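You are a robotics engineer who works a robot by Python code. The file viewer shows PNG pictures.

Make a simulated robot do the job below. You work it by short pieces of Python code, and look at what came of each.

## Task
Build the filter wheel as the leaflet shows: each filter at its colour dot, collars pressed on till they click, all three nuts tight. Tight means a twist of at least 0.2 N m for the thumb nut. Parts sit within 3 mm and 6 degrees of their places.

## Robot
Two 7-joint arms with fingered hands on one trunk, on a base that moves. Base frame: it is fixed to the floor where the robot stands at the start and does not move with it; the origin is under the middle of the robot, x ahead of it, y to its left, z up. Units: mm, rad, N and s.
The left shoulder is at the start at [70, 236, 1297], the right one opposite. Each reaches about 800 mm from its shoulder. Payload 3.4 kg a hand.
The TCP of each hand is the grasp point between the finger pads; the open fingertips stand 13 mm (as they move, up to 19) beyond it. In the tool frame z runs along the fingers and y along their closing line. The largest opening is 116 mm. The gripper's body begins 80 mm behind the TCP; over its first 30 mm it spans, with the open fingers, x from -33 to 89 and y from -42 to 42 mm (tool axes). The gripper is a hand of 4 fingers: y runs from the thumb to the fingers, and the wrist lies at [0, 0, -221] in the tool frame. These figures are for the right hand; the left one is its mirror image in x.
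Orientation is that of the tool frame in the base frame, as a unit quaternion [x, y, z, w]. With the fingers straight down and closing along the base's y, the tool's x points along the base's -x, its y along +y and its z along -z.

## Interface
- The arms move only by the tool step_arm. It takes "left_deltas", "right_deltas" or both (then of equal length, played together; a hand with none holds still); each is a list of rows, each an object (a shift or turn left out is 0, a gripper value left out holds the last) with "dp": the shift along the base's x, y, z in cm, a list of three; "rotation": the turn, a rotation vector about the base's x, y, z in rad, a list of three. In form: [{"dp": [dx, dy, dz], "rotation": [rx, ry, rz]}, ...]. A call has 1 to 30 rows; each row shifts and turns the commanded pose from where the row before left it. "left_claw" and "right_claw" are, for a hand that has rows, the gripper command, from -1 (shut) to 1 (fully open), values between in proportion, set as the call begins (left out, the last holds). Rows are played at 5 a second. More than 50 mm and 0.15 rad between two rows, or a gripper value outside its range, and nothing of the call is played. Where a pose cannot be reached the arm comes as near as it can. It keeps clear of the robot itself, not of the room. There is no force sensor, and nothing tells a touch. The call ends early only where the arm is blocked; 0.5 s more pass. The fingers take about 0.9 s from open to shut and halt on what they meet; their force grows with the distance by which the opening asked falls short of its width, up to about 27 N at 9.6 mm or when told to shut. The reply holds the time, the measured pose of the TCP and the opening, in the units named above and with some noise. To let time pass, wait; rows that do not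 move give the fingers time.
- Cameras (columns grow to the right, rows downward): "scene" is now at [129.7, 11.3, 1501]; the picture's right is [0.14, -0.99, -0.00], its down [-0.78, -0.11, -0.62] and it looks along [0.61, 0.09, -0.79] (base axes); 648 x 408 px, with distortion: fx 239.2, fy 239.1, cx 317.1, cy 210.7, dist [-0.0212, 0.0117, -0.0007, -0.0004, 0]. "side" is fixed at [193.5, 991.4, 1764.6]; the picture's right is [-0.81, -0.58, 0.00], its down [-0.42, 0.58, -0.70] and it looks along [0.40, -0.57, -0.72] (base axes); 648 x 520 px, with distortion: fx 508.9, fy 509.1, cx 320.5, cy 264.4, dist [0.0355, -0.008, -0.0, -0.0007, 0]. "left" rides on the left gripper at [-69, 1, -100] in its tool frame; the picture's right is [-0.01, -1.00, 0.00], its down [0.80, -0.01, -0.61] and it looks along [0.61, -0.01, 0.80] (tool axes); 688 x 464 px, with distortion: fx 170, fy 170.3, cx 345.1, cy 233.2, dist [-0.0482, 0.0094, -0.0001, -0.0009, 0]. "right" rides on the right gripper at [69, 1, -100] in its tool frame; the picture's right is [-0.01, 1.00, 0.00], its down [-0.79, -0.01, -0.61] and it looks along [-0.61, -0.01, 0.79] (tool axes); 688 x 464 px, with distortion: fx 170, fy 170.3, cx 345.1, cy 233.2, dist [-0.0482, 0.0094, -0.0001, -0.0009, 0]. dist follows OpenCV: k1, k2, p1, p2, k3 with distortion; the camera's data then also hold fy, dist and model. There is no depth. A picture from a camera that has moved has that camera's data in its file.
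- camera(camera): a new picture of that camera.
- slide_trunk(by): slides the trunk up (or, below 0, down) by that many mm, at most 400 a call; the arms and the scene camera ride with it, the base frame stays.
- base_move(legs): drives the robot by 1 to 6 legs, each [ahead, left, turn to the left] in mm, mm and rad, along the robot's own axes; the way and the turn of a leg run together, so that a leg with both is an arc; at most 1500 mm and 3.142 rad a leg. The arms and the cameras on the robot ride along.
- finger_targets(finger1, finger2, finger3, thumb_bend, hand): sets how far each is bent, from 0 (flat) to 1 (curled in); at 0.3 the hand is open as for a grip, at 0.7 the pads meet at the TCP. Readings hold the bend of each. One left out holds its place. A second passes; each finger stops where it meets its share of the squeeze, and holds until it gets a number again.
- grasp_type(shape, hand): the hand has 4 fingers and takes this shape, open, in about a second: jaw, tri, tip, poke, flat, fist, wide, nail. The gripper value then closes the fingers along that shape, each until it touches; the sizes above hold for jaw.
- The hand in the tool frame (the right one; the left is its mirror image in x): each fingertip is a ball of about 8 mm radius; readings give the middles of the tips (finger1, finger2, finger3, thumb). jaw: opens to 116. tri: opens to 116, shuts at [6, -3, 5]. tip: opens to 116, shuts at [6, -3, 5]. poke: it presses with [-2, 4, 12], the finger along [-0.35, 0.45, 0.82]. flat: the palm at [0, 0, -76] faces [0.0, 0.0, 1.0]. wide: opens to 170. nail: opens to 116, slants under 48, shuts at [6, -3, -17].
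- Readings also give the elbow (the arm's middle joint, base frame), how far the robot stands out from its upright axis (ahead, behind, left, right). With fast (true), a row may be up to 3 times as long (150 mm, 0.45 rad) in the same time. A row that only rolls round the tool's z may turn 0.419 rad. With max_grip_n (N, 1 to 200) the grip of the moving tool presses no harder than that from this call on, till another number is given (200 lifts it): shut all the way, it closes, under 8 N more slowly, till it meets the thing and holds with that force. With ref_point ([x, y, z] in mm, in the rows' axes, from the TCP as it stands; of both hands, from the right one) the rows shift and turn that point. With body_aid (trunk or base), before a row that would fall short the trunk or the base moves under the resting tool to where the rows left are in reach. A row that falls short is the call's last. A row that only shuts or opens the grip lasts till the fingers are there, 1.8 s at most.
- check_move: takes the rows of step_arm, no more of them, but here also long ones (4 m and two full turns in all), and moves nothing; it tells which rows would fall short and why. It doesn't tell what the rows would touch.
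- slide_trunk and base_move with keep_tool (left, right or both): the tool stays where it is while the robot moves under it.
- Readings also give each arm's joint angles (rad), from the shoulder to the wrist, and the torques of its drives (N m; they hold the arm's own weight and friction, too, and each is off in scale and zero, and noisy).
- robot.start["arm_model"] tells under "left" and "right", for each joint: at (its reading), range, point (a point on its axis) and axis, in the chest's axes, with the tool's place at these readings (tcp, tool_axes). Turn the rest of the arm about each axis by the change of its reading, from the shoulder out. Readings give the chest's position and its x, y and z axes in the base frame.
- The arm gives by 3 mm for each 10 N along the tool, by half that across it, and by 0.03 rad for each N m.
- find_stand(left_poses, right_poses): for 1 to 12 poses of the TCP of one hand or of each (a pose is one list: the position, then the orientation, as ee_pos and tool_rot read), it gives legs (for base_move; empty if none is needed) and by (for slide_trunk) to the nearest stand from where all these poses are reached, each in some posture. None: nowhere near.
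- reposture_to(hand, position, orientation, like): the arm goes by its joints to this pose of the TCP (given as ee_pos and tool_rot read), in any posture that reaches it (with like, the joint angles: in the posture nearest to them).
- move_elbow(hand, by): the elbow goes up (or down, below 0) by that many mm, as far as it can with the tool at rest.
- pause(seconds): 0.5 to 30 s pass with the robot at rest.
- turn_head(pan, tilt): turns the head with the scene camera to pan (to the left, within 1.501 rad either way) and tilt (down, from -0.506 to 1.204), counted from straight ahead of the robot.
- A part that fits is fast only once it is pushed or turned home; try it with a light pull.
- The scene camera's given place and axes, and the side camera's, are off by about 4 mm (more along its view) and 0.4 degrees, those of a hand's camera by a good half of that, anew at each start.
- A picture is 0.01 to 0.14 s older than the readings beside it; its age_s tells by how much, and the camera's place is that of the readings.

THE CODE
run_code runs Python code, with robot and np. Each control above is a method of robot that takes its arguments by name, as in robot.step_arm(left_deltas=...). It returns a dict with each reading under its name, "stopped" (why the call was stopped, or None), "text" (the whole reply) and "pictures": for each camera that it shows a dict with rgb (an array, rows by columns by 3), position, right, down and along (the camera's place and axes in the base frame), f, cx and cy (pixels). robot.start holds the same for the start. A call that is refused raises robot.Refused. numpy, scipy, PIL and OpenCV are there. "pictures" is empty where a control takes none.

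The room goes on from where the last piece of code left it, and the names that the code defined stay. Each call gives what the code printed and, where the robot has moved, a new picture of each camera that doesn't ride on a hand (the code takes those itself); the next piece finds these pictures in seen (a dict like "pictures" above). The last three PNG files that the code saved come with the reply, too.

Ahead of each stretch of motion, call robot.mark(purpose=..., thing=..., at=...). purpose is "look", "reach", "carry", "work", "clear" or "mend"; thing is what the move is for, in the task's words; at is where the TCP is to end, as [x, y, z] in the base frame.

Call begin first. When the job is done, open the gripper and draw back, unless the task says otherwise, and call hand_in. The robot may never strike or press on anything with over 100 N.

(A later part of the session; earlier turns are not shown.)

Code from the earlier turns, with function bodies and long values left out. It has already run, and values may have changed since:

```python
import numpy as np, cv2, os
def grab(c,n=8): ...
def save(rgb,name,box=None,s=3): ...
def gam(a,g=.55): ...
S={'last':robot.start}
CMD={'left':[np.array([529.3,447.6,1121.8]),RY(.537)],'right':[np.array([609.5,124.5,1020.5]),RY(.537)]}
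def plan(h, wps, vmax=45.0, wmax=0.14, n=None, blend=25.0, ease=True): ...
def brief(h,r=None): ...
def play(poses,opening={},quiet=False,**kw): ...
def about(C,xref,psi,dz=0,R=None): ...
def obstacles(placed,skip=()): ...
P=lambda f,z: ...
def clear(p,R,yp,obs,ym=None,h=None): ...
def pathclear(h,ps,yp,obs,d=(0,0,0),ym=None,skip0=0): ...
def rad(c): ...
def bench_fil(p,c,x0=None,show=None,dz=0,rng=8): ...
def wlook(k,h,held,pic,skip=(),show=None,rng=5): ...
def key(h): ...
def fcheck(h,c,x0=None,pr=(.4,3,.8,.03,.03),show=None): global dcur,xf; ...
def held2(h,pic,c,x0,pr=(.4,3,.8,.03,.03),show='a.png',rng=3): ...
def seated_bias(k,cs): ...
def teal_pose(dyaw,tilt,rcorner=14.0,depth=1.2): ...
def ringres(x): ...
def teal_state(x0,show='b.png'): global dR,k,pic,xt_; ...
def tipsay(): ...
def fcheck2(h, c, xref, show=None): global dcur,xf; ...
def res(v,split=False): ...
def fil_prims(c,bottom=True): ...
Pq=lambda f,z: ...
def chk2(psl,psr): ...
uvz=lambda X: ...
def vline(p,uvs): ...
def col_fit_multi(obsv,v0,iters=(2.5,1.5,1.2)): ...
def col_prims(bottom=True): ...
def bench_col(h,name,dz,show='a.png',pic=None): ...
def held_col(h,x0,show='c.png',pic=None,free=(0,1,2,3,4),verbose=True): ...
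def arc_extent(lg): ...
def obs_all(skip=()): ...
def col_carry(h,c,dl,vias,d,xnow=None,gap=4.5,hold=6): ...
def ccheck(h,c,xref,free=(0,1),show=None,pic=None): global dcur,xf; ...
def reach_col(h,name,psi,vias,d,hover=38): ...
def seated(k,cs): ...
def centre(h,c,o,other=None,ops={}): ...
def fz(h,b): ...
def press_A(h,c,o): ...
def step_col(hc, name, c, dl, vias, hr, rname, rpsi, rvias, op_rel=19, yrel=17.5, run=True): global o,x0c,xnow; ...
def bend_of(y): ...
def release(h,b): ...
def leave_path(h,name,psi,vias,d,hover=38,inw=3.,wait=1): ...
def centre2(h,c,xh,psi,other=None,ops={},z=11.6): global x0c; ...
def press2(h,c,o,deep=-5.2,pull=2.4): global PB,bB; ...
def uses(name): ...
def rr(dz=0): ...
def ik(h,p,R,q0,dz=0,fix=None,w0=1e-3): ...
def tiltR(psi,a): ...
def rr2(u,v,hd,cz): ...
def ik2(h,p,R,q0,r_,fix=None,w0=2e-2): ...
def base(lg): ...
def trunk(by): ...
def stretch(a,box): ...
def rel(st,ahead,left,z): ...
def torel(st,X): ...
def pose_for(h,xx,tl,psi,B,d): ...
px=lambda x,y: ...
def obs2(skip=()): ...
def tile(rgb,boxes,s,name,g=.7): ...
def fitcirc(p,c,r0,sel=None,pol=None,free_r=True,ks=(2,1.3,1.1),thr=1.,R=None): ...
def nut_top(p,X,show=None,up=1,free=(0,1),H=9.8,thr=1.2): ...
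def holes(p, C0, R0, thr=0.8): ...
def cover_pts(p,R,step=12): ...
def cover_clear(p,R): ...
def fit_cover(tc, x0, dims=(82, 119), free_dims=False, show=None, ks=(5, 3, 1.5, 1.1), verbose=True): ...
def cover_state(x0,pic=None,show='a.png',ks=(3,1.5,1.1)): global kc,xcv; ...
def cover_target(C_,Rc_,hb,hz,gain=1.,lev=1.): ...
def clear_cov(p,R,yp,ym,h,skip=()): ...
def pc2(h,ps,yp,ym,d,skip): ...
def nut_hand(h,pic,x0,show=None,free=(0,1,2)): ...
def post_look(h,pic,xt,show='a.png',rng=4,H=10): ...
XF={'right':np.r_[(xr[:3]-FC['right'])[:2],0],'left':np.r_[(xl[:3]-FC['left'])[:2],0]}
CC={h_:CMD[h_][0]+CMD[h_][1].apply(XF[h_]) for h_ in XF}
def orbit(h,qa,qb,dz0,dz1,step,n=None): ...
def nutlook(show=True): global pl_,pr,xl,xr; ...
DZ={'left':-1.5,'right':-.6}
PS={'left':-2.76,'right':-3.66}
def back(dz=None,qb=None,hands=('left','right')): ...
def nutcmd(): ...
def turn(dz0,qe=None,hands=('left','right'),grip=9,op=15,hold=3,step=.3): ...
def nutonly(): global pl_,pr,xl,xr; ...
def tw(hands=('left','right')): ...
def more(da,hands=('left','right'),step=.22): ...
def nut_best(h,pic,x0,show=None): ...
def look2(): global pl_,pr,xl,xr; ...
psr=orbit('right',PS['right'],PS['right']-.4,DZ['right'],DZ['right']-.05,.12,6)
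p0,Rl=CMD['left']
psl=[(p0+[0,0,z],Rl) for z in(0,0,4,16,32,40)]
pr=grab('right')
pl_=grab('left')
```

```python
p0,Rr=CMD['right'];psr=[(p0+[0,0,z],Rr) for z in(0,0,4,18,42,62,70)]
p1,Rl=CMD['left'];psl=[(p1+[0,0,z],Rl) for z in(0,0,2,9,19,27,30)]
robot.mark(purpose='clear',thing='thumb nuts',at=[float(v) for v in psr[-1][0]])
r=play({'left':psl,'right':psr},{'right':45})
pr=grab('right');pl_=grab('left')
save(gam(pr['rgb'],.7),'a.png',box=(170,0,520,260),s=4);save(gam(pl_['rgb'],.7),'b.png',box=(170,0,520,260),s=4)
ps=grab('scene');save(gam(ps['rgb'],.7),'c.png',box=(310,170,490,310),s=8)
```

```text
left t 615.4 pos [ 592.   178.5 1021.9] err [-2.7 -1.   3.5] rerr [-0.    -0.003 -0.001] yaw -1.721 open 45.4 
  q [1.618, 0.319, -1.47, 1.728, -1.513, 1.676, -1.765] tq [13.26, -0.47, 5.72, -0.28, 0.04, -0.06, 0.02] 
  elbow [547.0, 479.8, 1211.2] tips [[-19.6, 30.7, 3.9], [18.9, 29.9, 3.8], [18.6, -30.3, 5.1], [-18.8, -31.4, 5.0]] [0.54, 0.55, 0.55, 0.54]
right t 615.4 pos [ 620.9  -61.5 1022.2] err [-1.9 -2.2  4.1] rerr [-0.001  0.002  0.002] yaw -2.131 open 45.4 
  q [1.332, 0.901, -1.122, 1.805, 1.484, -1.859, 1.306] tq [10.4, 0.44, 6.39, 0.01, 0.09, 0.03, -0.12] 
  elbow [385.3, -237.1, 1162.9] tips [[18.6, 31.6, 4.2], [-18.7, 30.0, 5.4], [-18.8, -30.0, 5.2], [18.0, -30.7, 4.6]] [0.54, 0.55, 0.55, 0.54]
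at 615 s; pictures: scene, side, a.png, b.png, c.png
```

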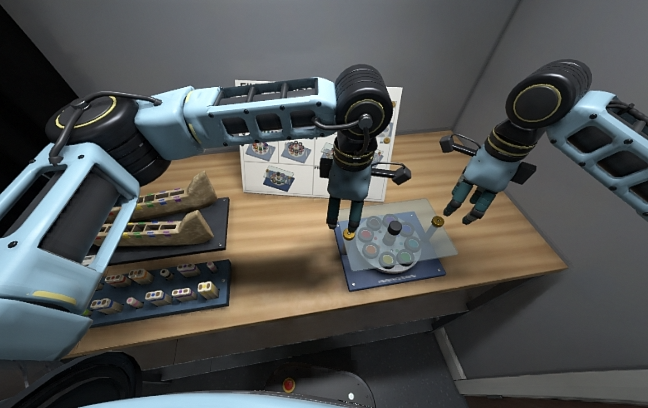

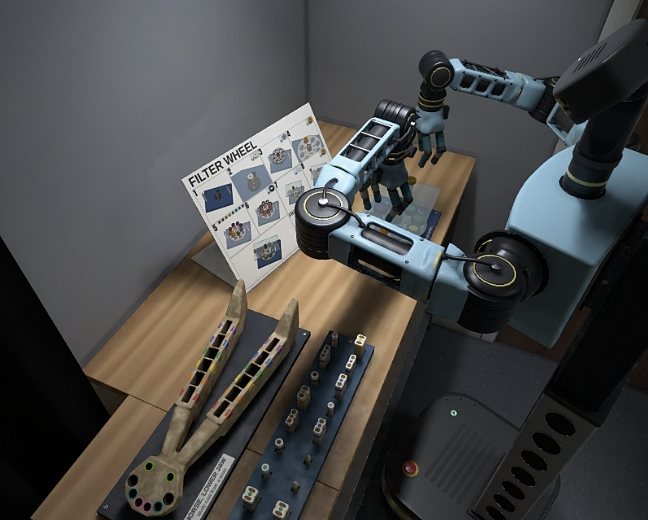

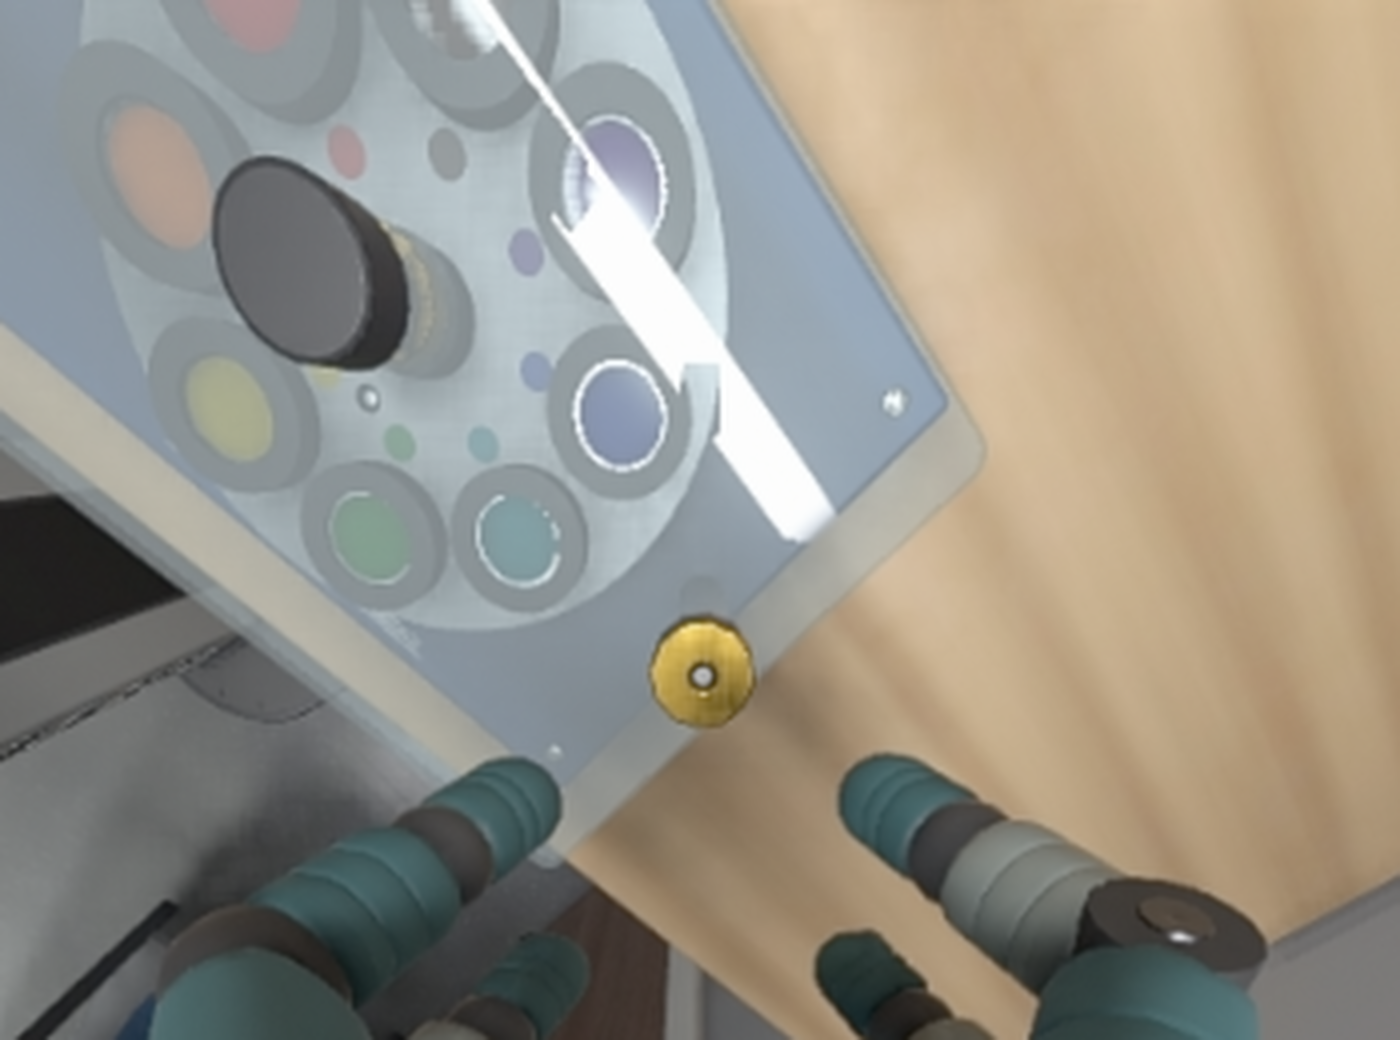

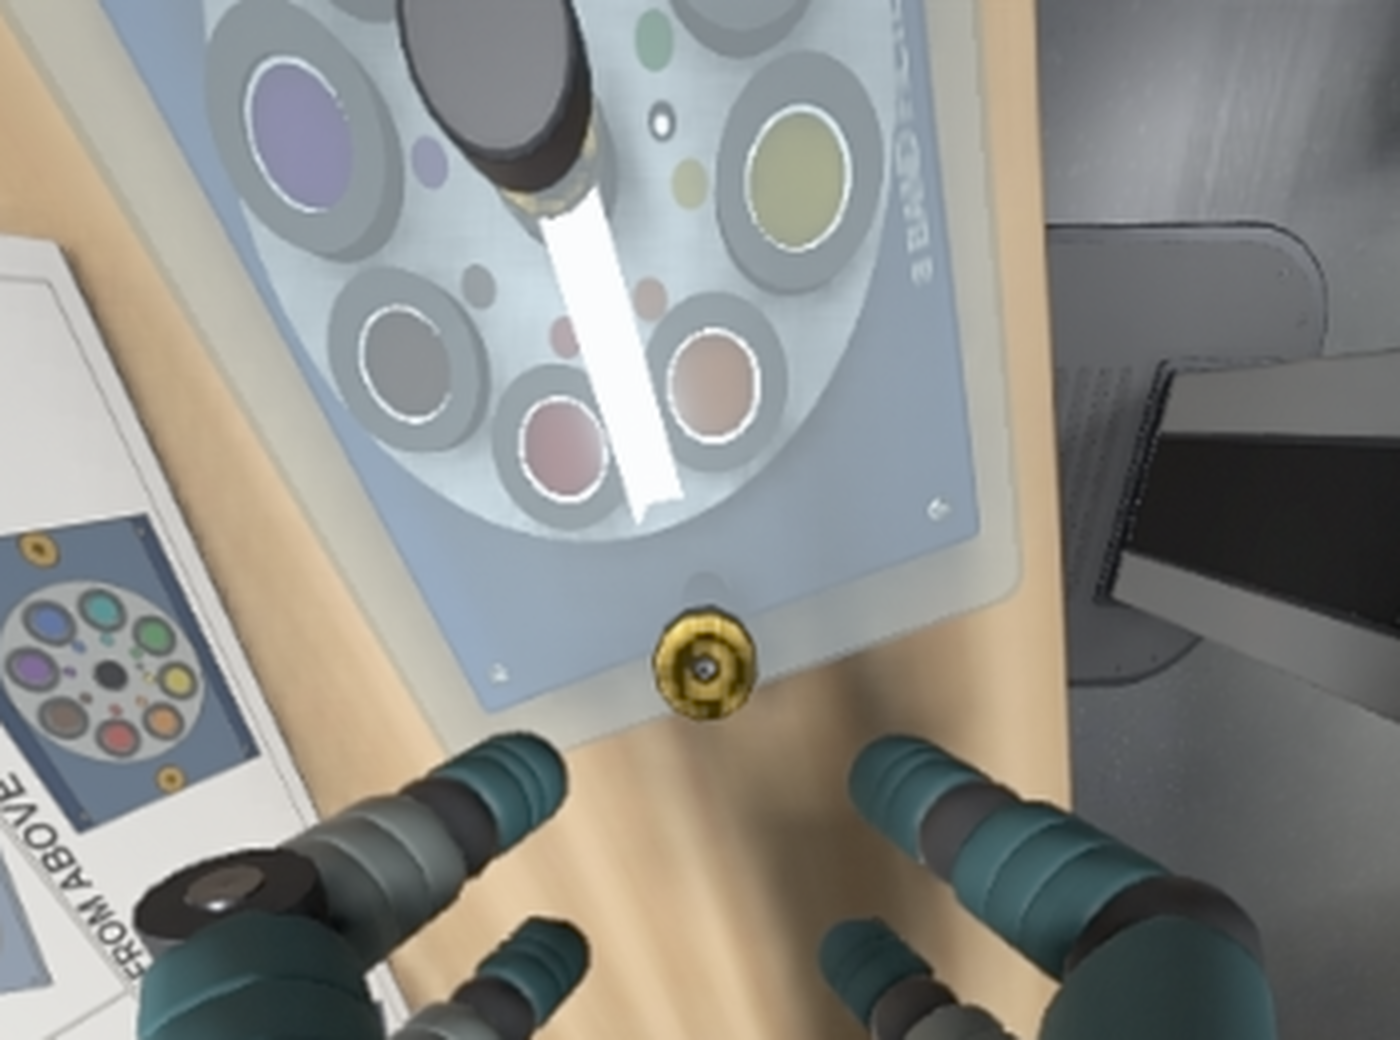

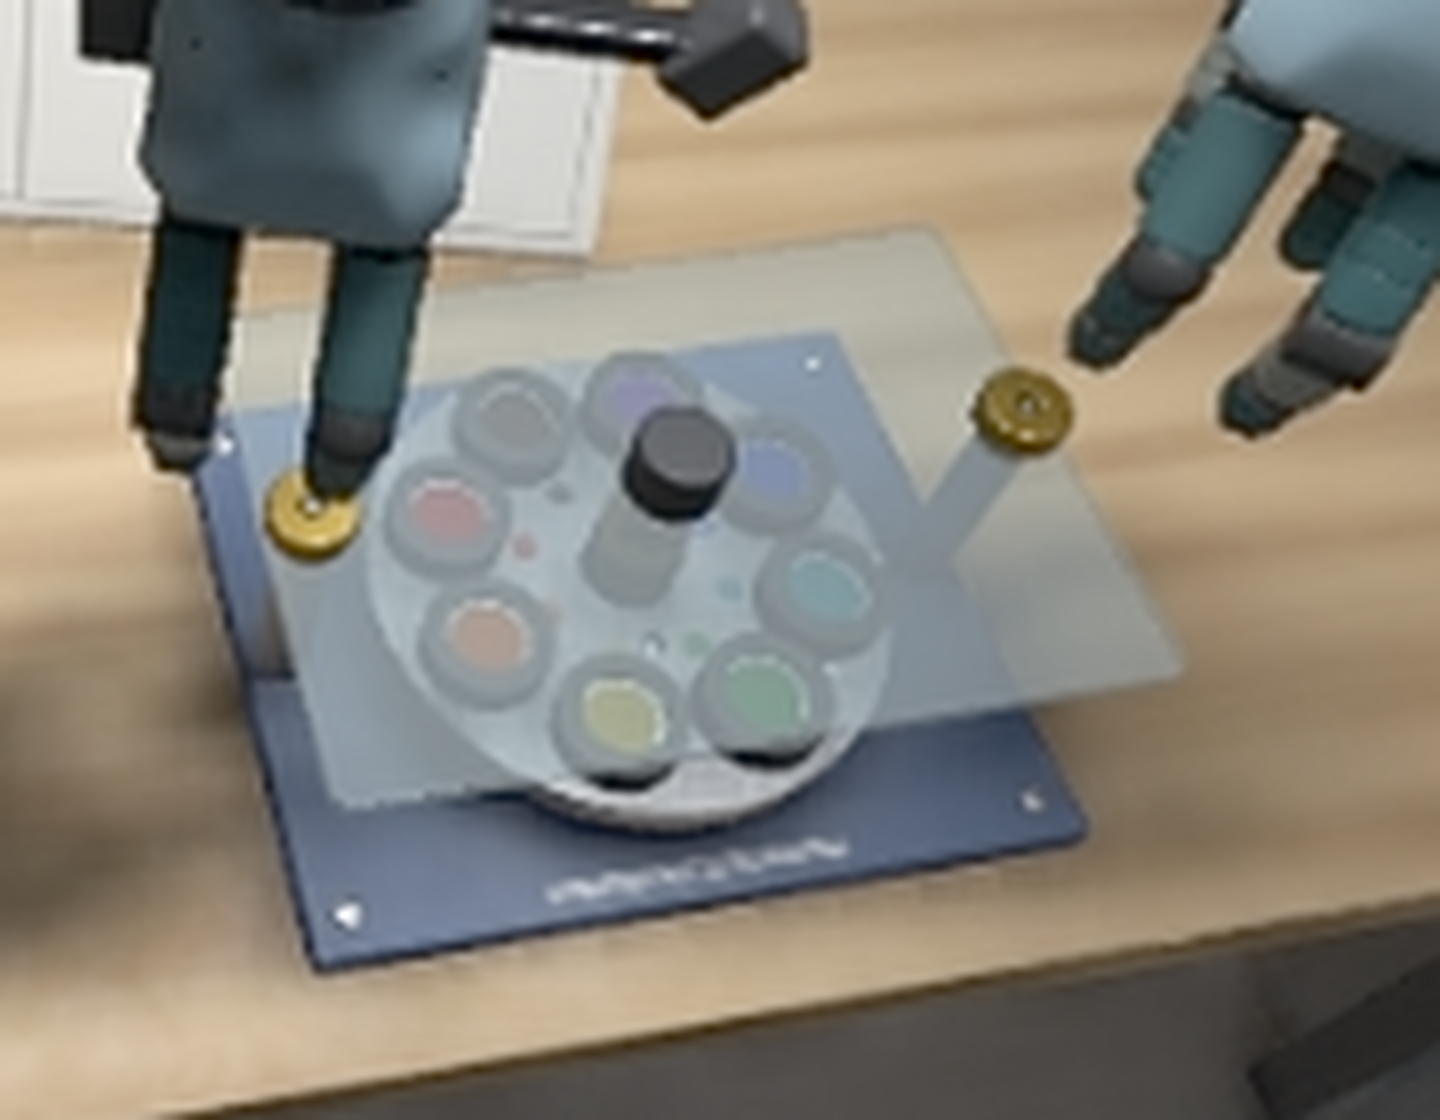

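```python
gl=np.array([505.,205,1075]);gr=np.array([540.,-100,1075])
for h_,g in(('left',gl),('right',gr)):
    q,e,pts=ik2(h_,g,CMD[h_][1],np.array(S['last'][h_+'_joint angles']),S['last']);print(h_,q.round(2),e,np.round(pts[3]),np.round(uvz(pts[3])))
psl=plan('left',[(gl,None)],vmax=30);psr=plan('right',[(gr,None)],vmax=30)
if chk2(psl,psr):
    robot.mark(purpose='clear',thing='finished filter wheel',at=[float(v) for v in gr])
    play({'left':psl,'right':psr},{'left':116,'right':116})
    ps=grab('scene');save(gam(ps['rgb'],.8),'a.png',s=2.2);pd=grab('side');save(gam(pd['rgb'],.7),'b.png',s=2)
```

```text
left [ 1.71  0.4  -1.36  2.04 -1.34  1.75 -1.51] 1.7738316867367304e-06 [ 541.  502. 1237.] [ 627.  389. 1237.]
right [ 1.37  1.19 -1.01  2.07  1.69 -1.94  1.33] 1.7668177790516484e-06 [ 317. -275. 1185.] [ 258. -330. 1185.]
every row is in reach
left fingertips at the last pose, as now bent (base frame): [[531.0, 181.0, 1074.0], [536.0, 218.0, 1075.0], [476.0, 227.0, 1073.0], [469.0, 190.0, 1073.0]]
right fingertips at the last pose, as now bent (base frame): [[575.0, -102.0, 1075.0], [554.0, -133.0, 1074.0], [503.0, -101.0, 1074.0], [522.0, -69.0, 1074.0]]
left t 617.1 pos [ 503.5  203.2 1078.2] err [-1.5 -1.8  3.2] rerr [ 0.004 -0.007 -0.001] yaw -1.721 open 116.0 
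  q [1.707, 0.391, -1.34, 2.046, -1.335, 1.766, -1.487] tq [11.75, -0.36, 5.27, -1.34, 0.04, 0.02, 0.05] 
  elbow [541.8, 501.5, 1236.2] tips [[-18.7, 66.1, 4.6], [18.7, 66.0, 3.9], [19.0, -65.5, 5.8], [-19.5, -66.0, 4.7]] [0.3, 0.3, 0.3, 0.29]
right t 617.1 pos [ 538.  -100.6 1079.2] err [-2.  -0.6  4.2] rerr [0.    0.    0.002] yaw -2.131 open 115.5 
  q [1.436, 1.204, -1.065, 2.075, 1.716, -1.927, 1.332] tq [7.88, 1.11, 6.0, -0.91, 0.08, 0.03, -0.17] 
  elbow [312.7, -274.5, 1190.3] tips [[18.6, 66.0, 4.8], [-18.6, 65.2, 5.0], [-19.6, -66.3, 5.5], [18.7, -66.6, 4.3]] [0.3, 0.3, 0.3, 0.3]
at 617 s; pictures: scene, side, a.png, b.png
```

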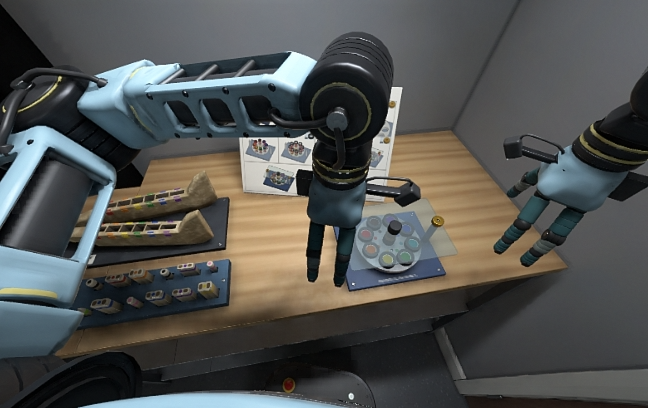

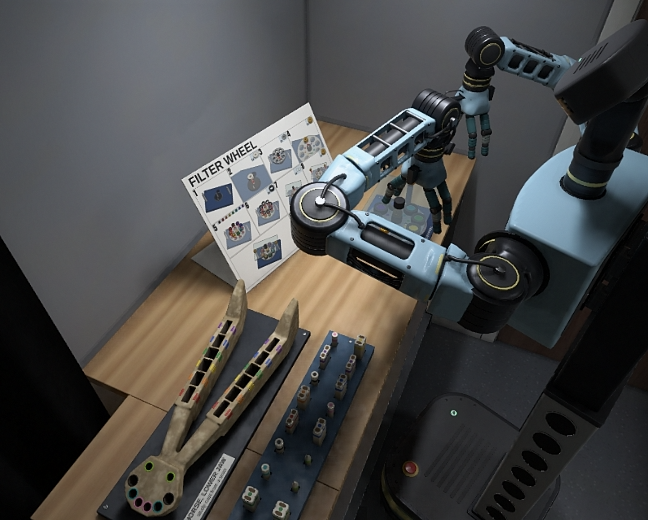

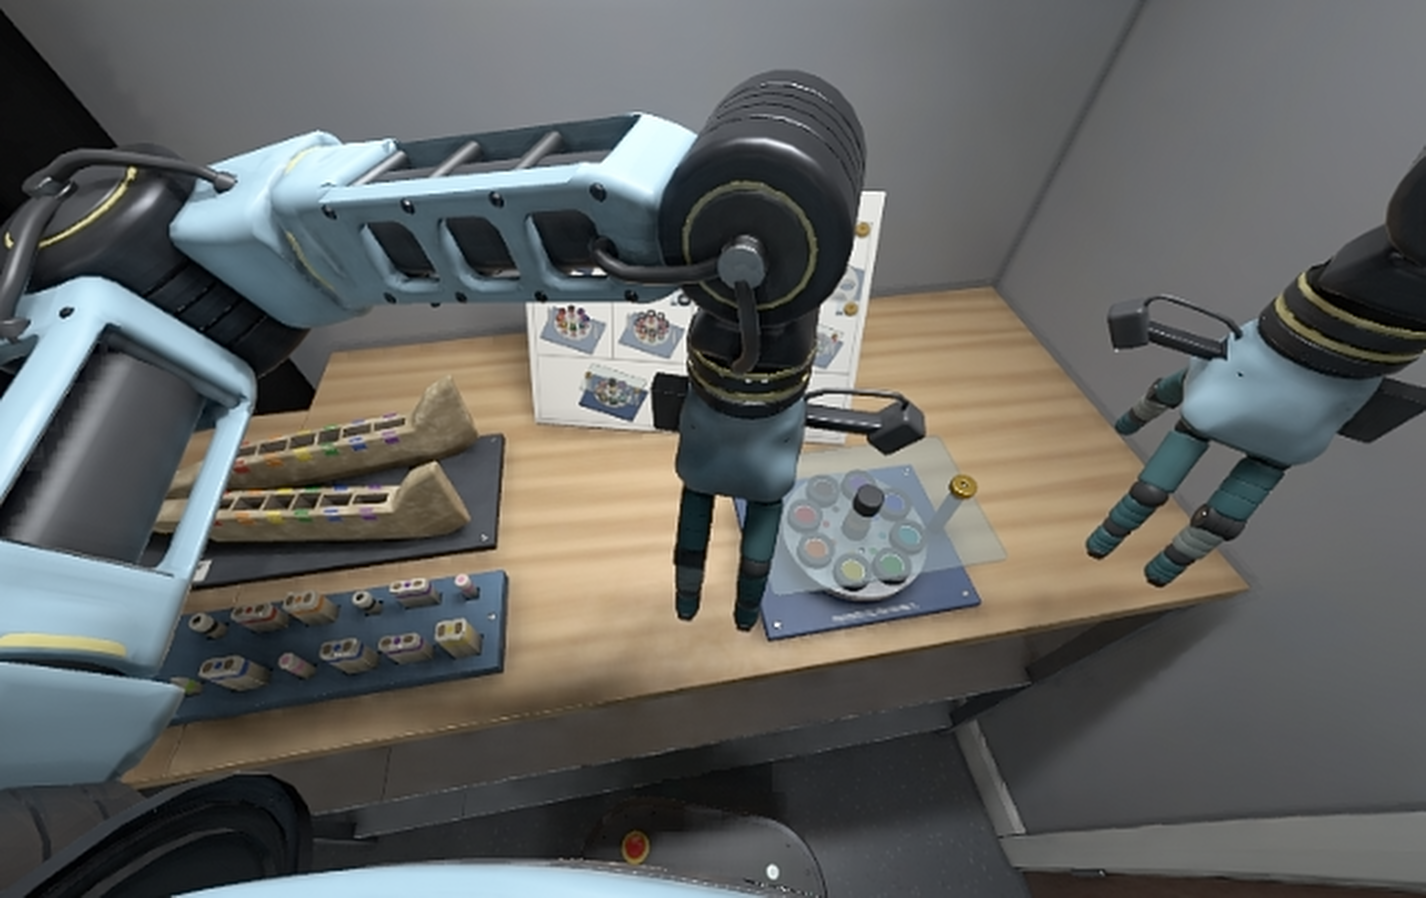

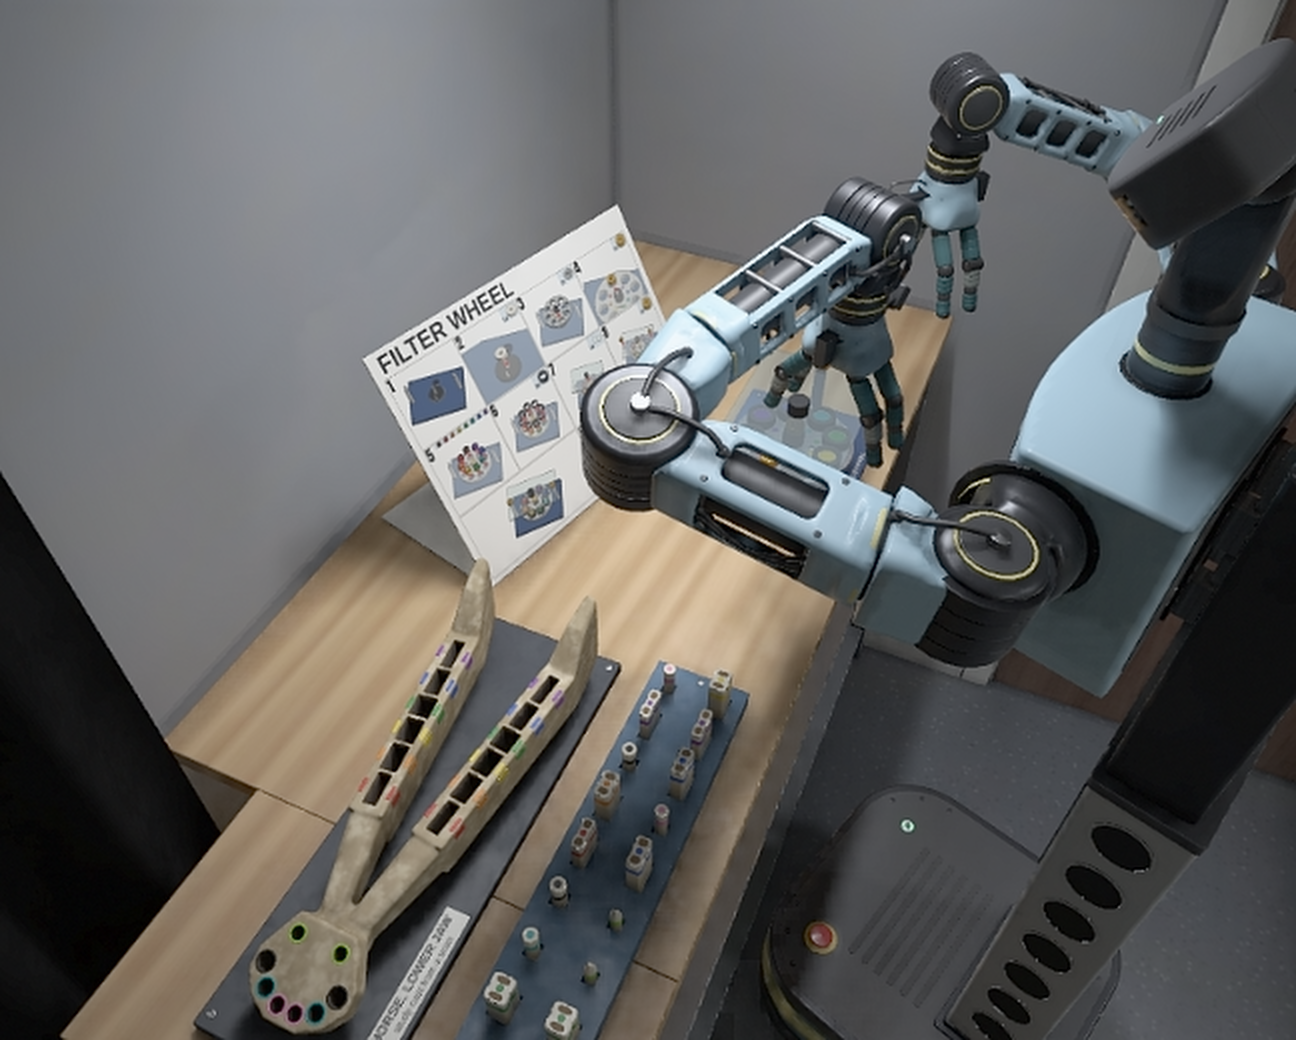

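```python
pr=grab('right');pl_=grab('left')
save(gam(pr['rgb'],.75),'a.png',box=(220,0,560,260),s=4);save(gam(pl_['rgb'],.75),'b.png',box=(100,0,440,260),s=4)
```

```text
at 617 s; pictures: a.png, b.png
```

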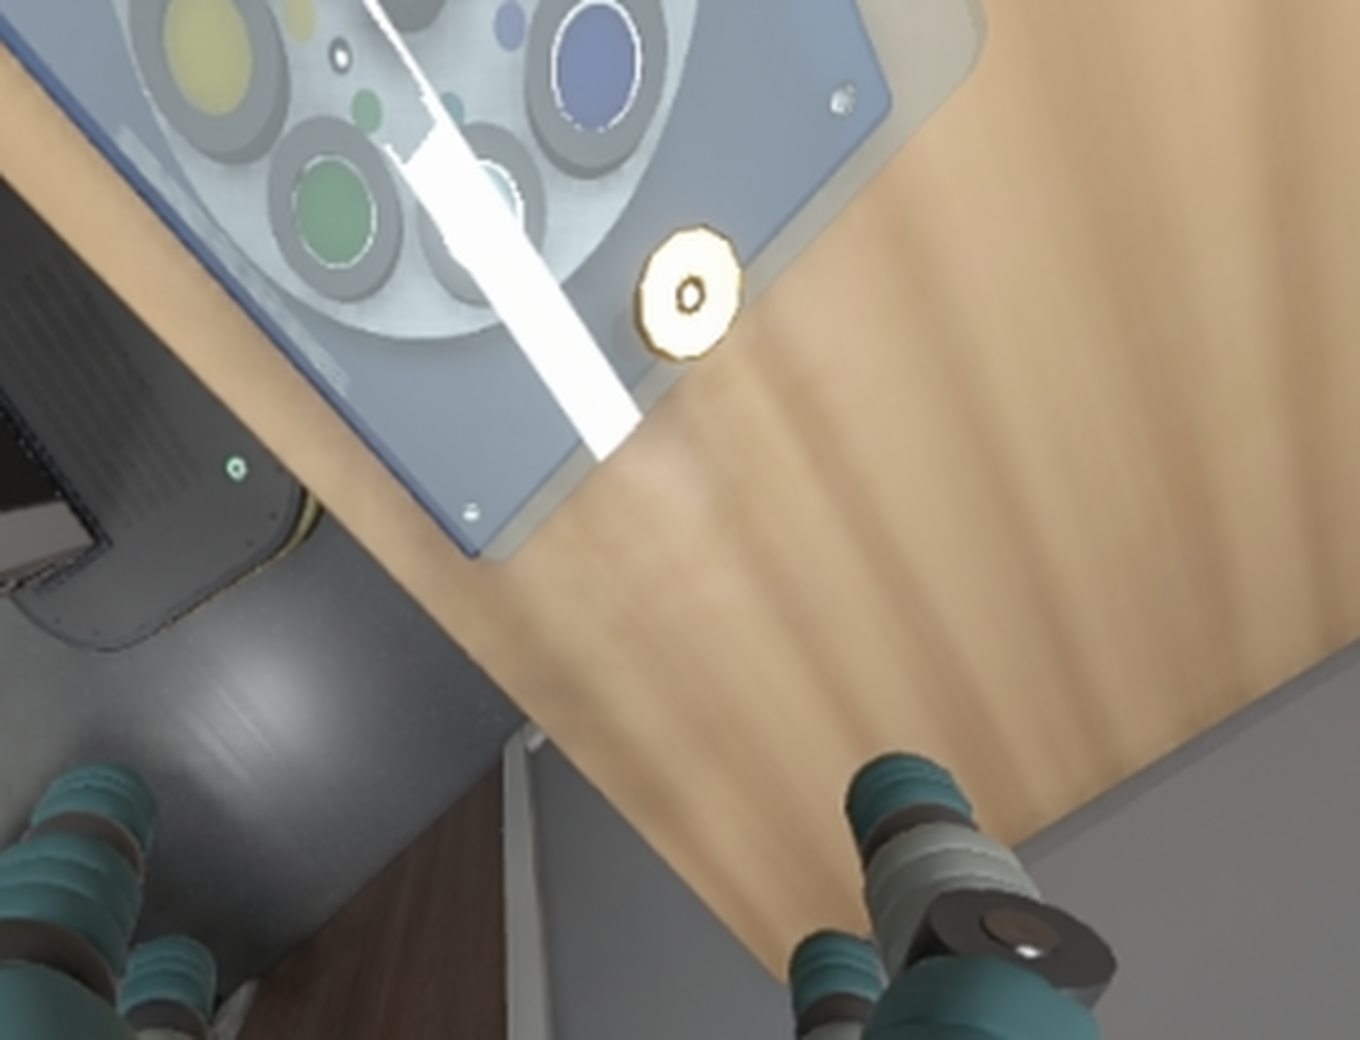

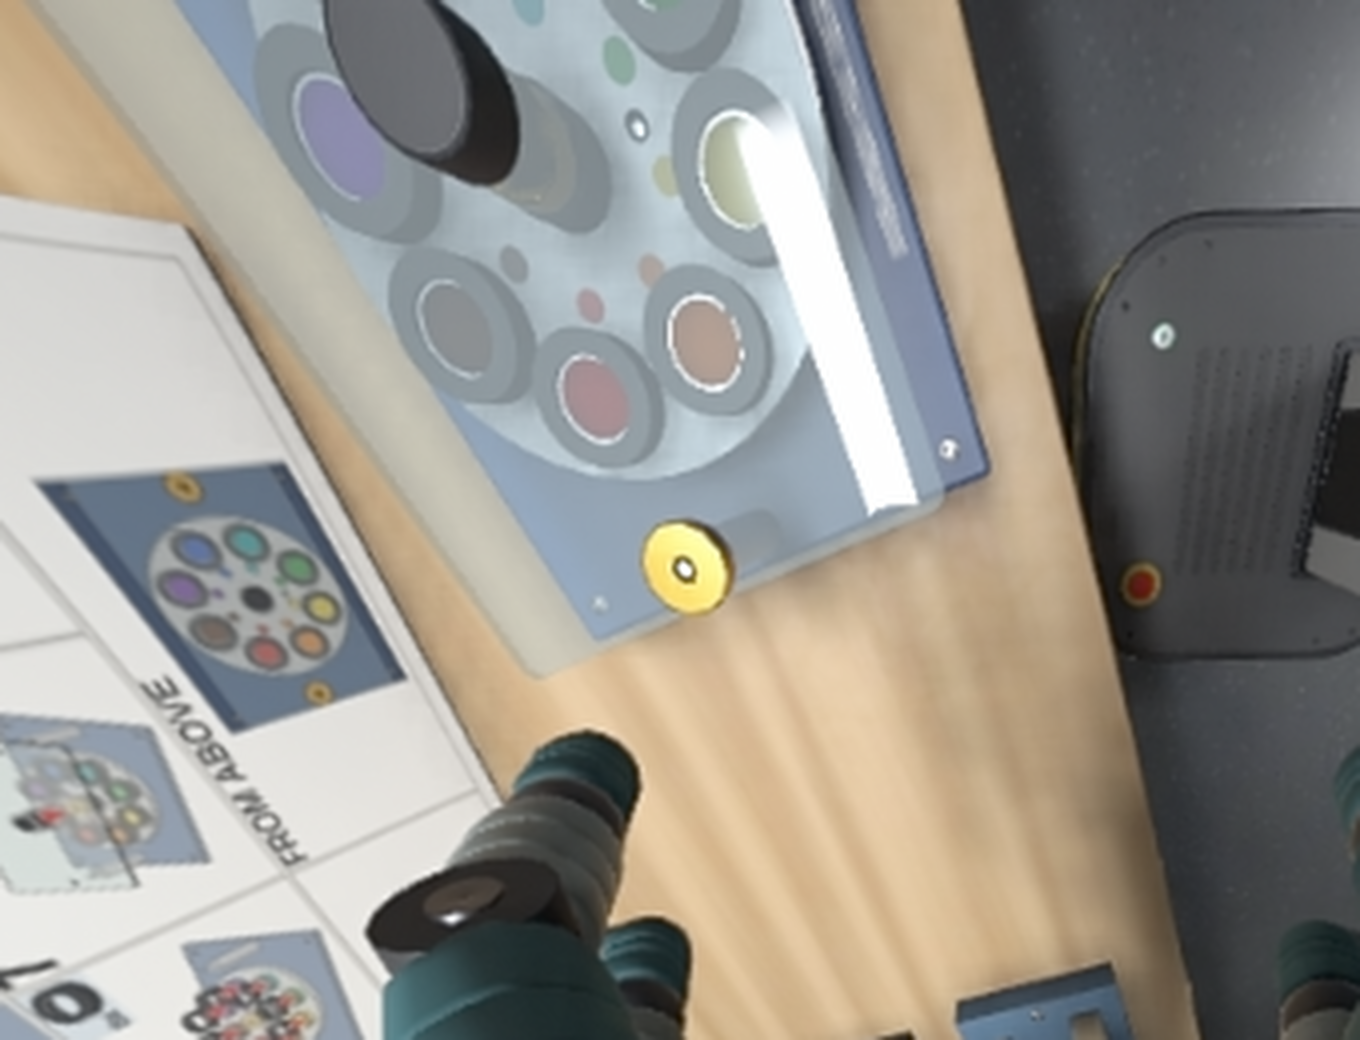

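Request:
hand_in()

```text
Handed in.
```

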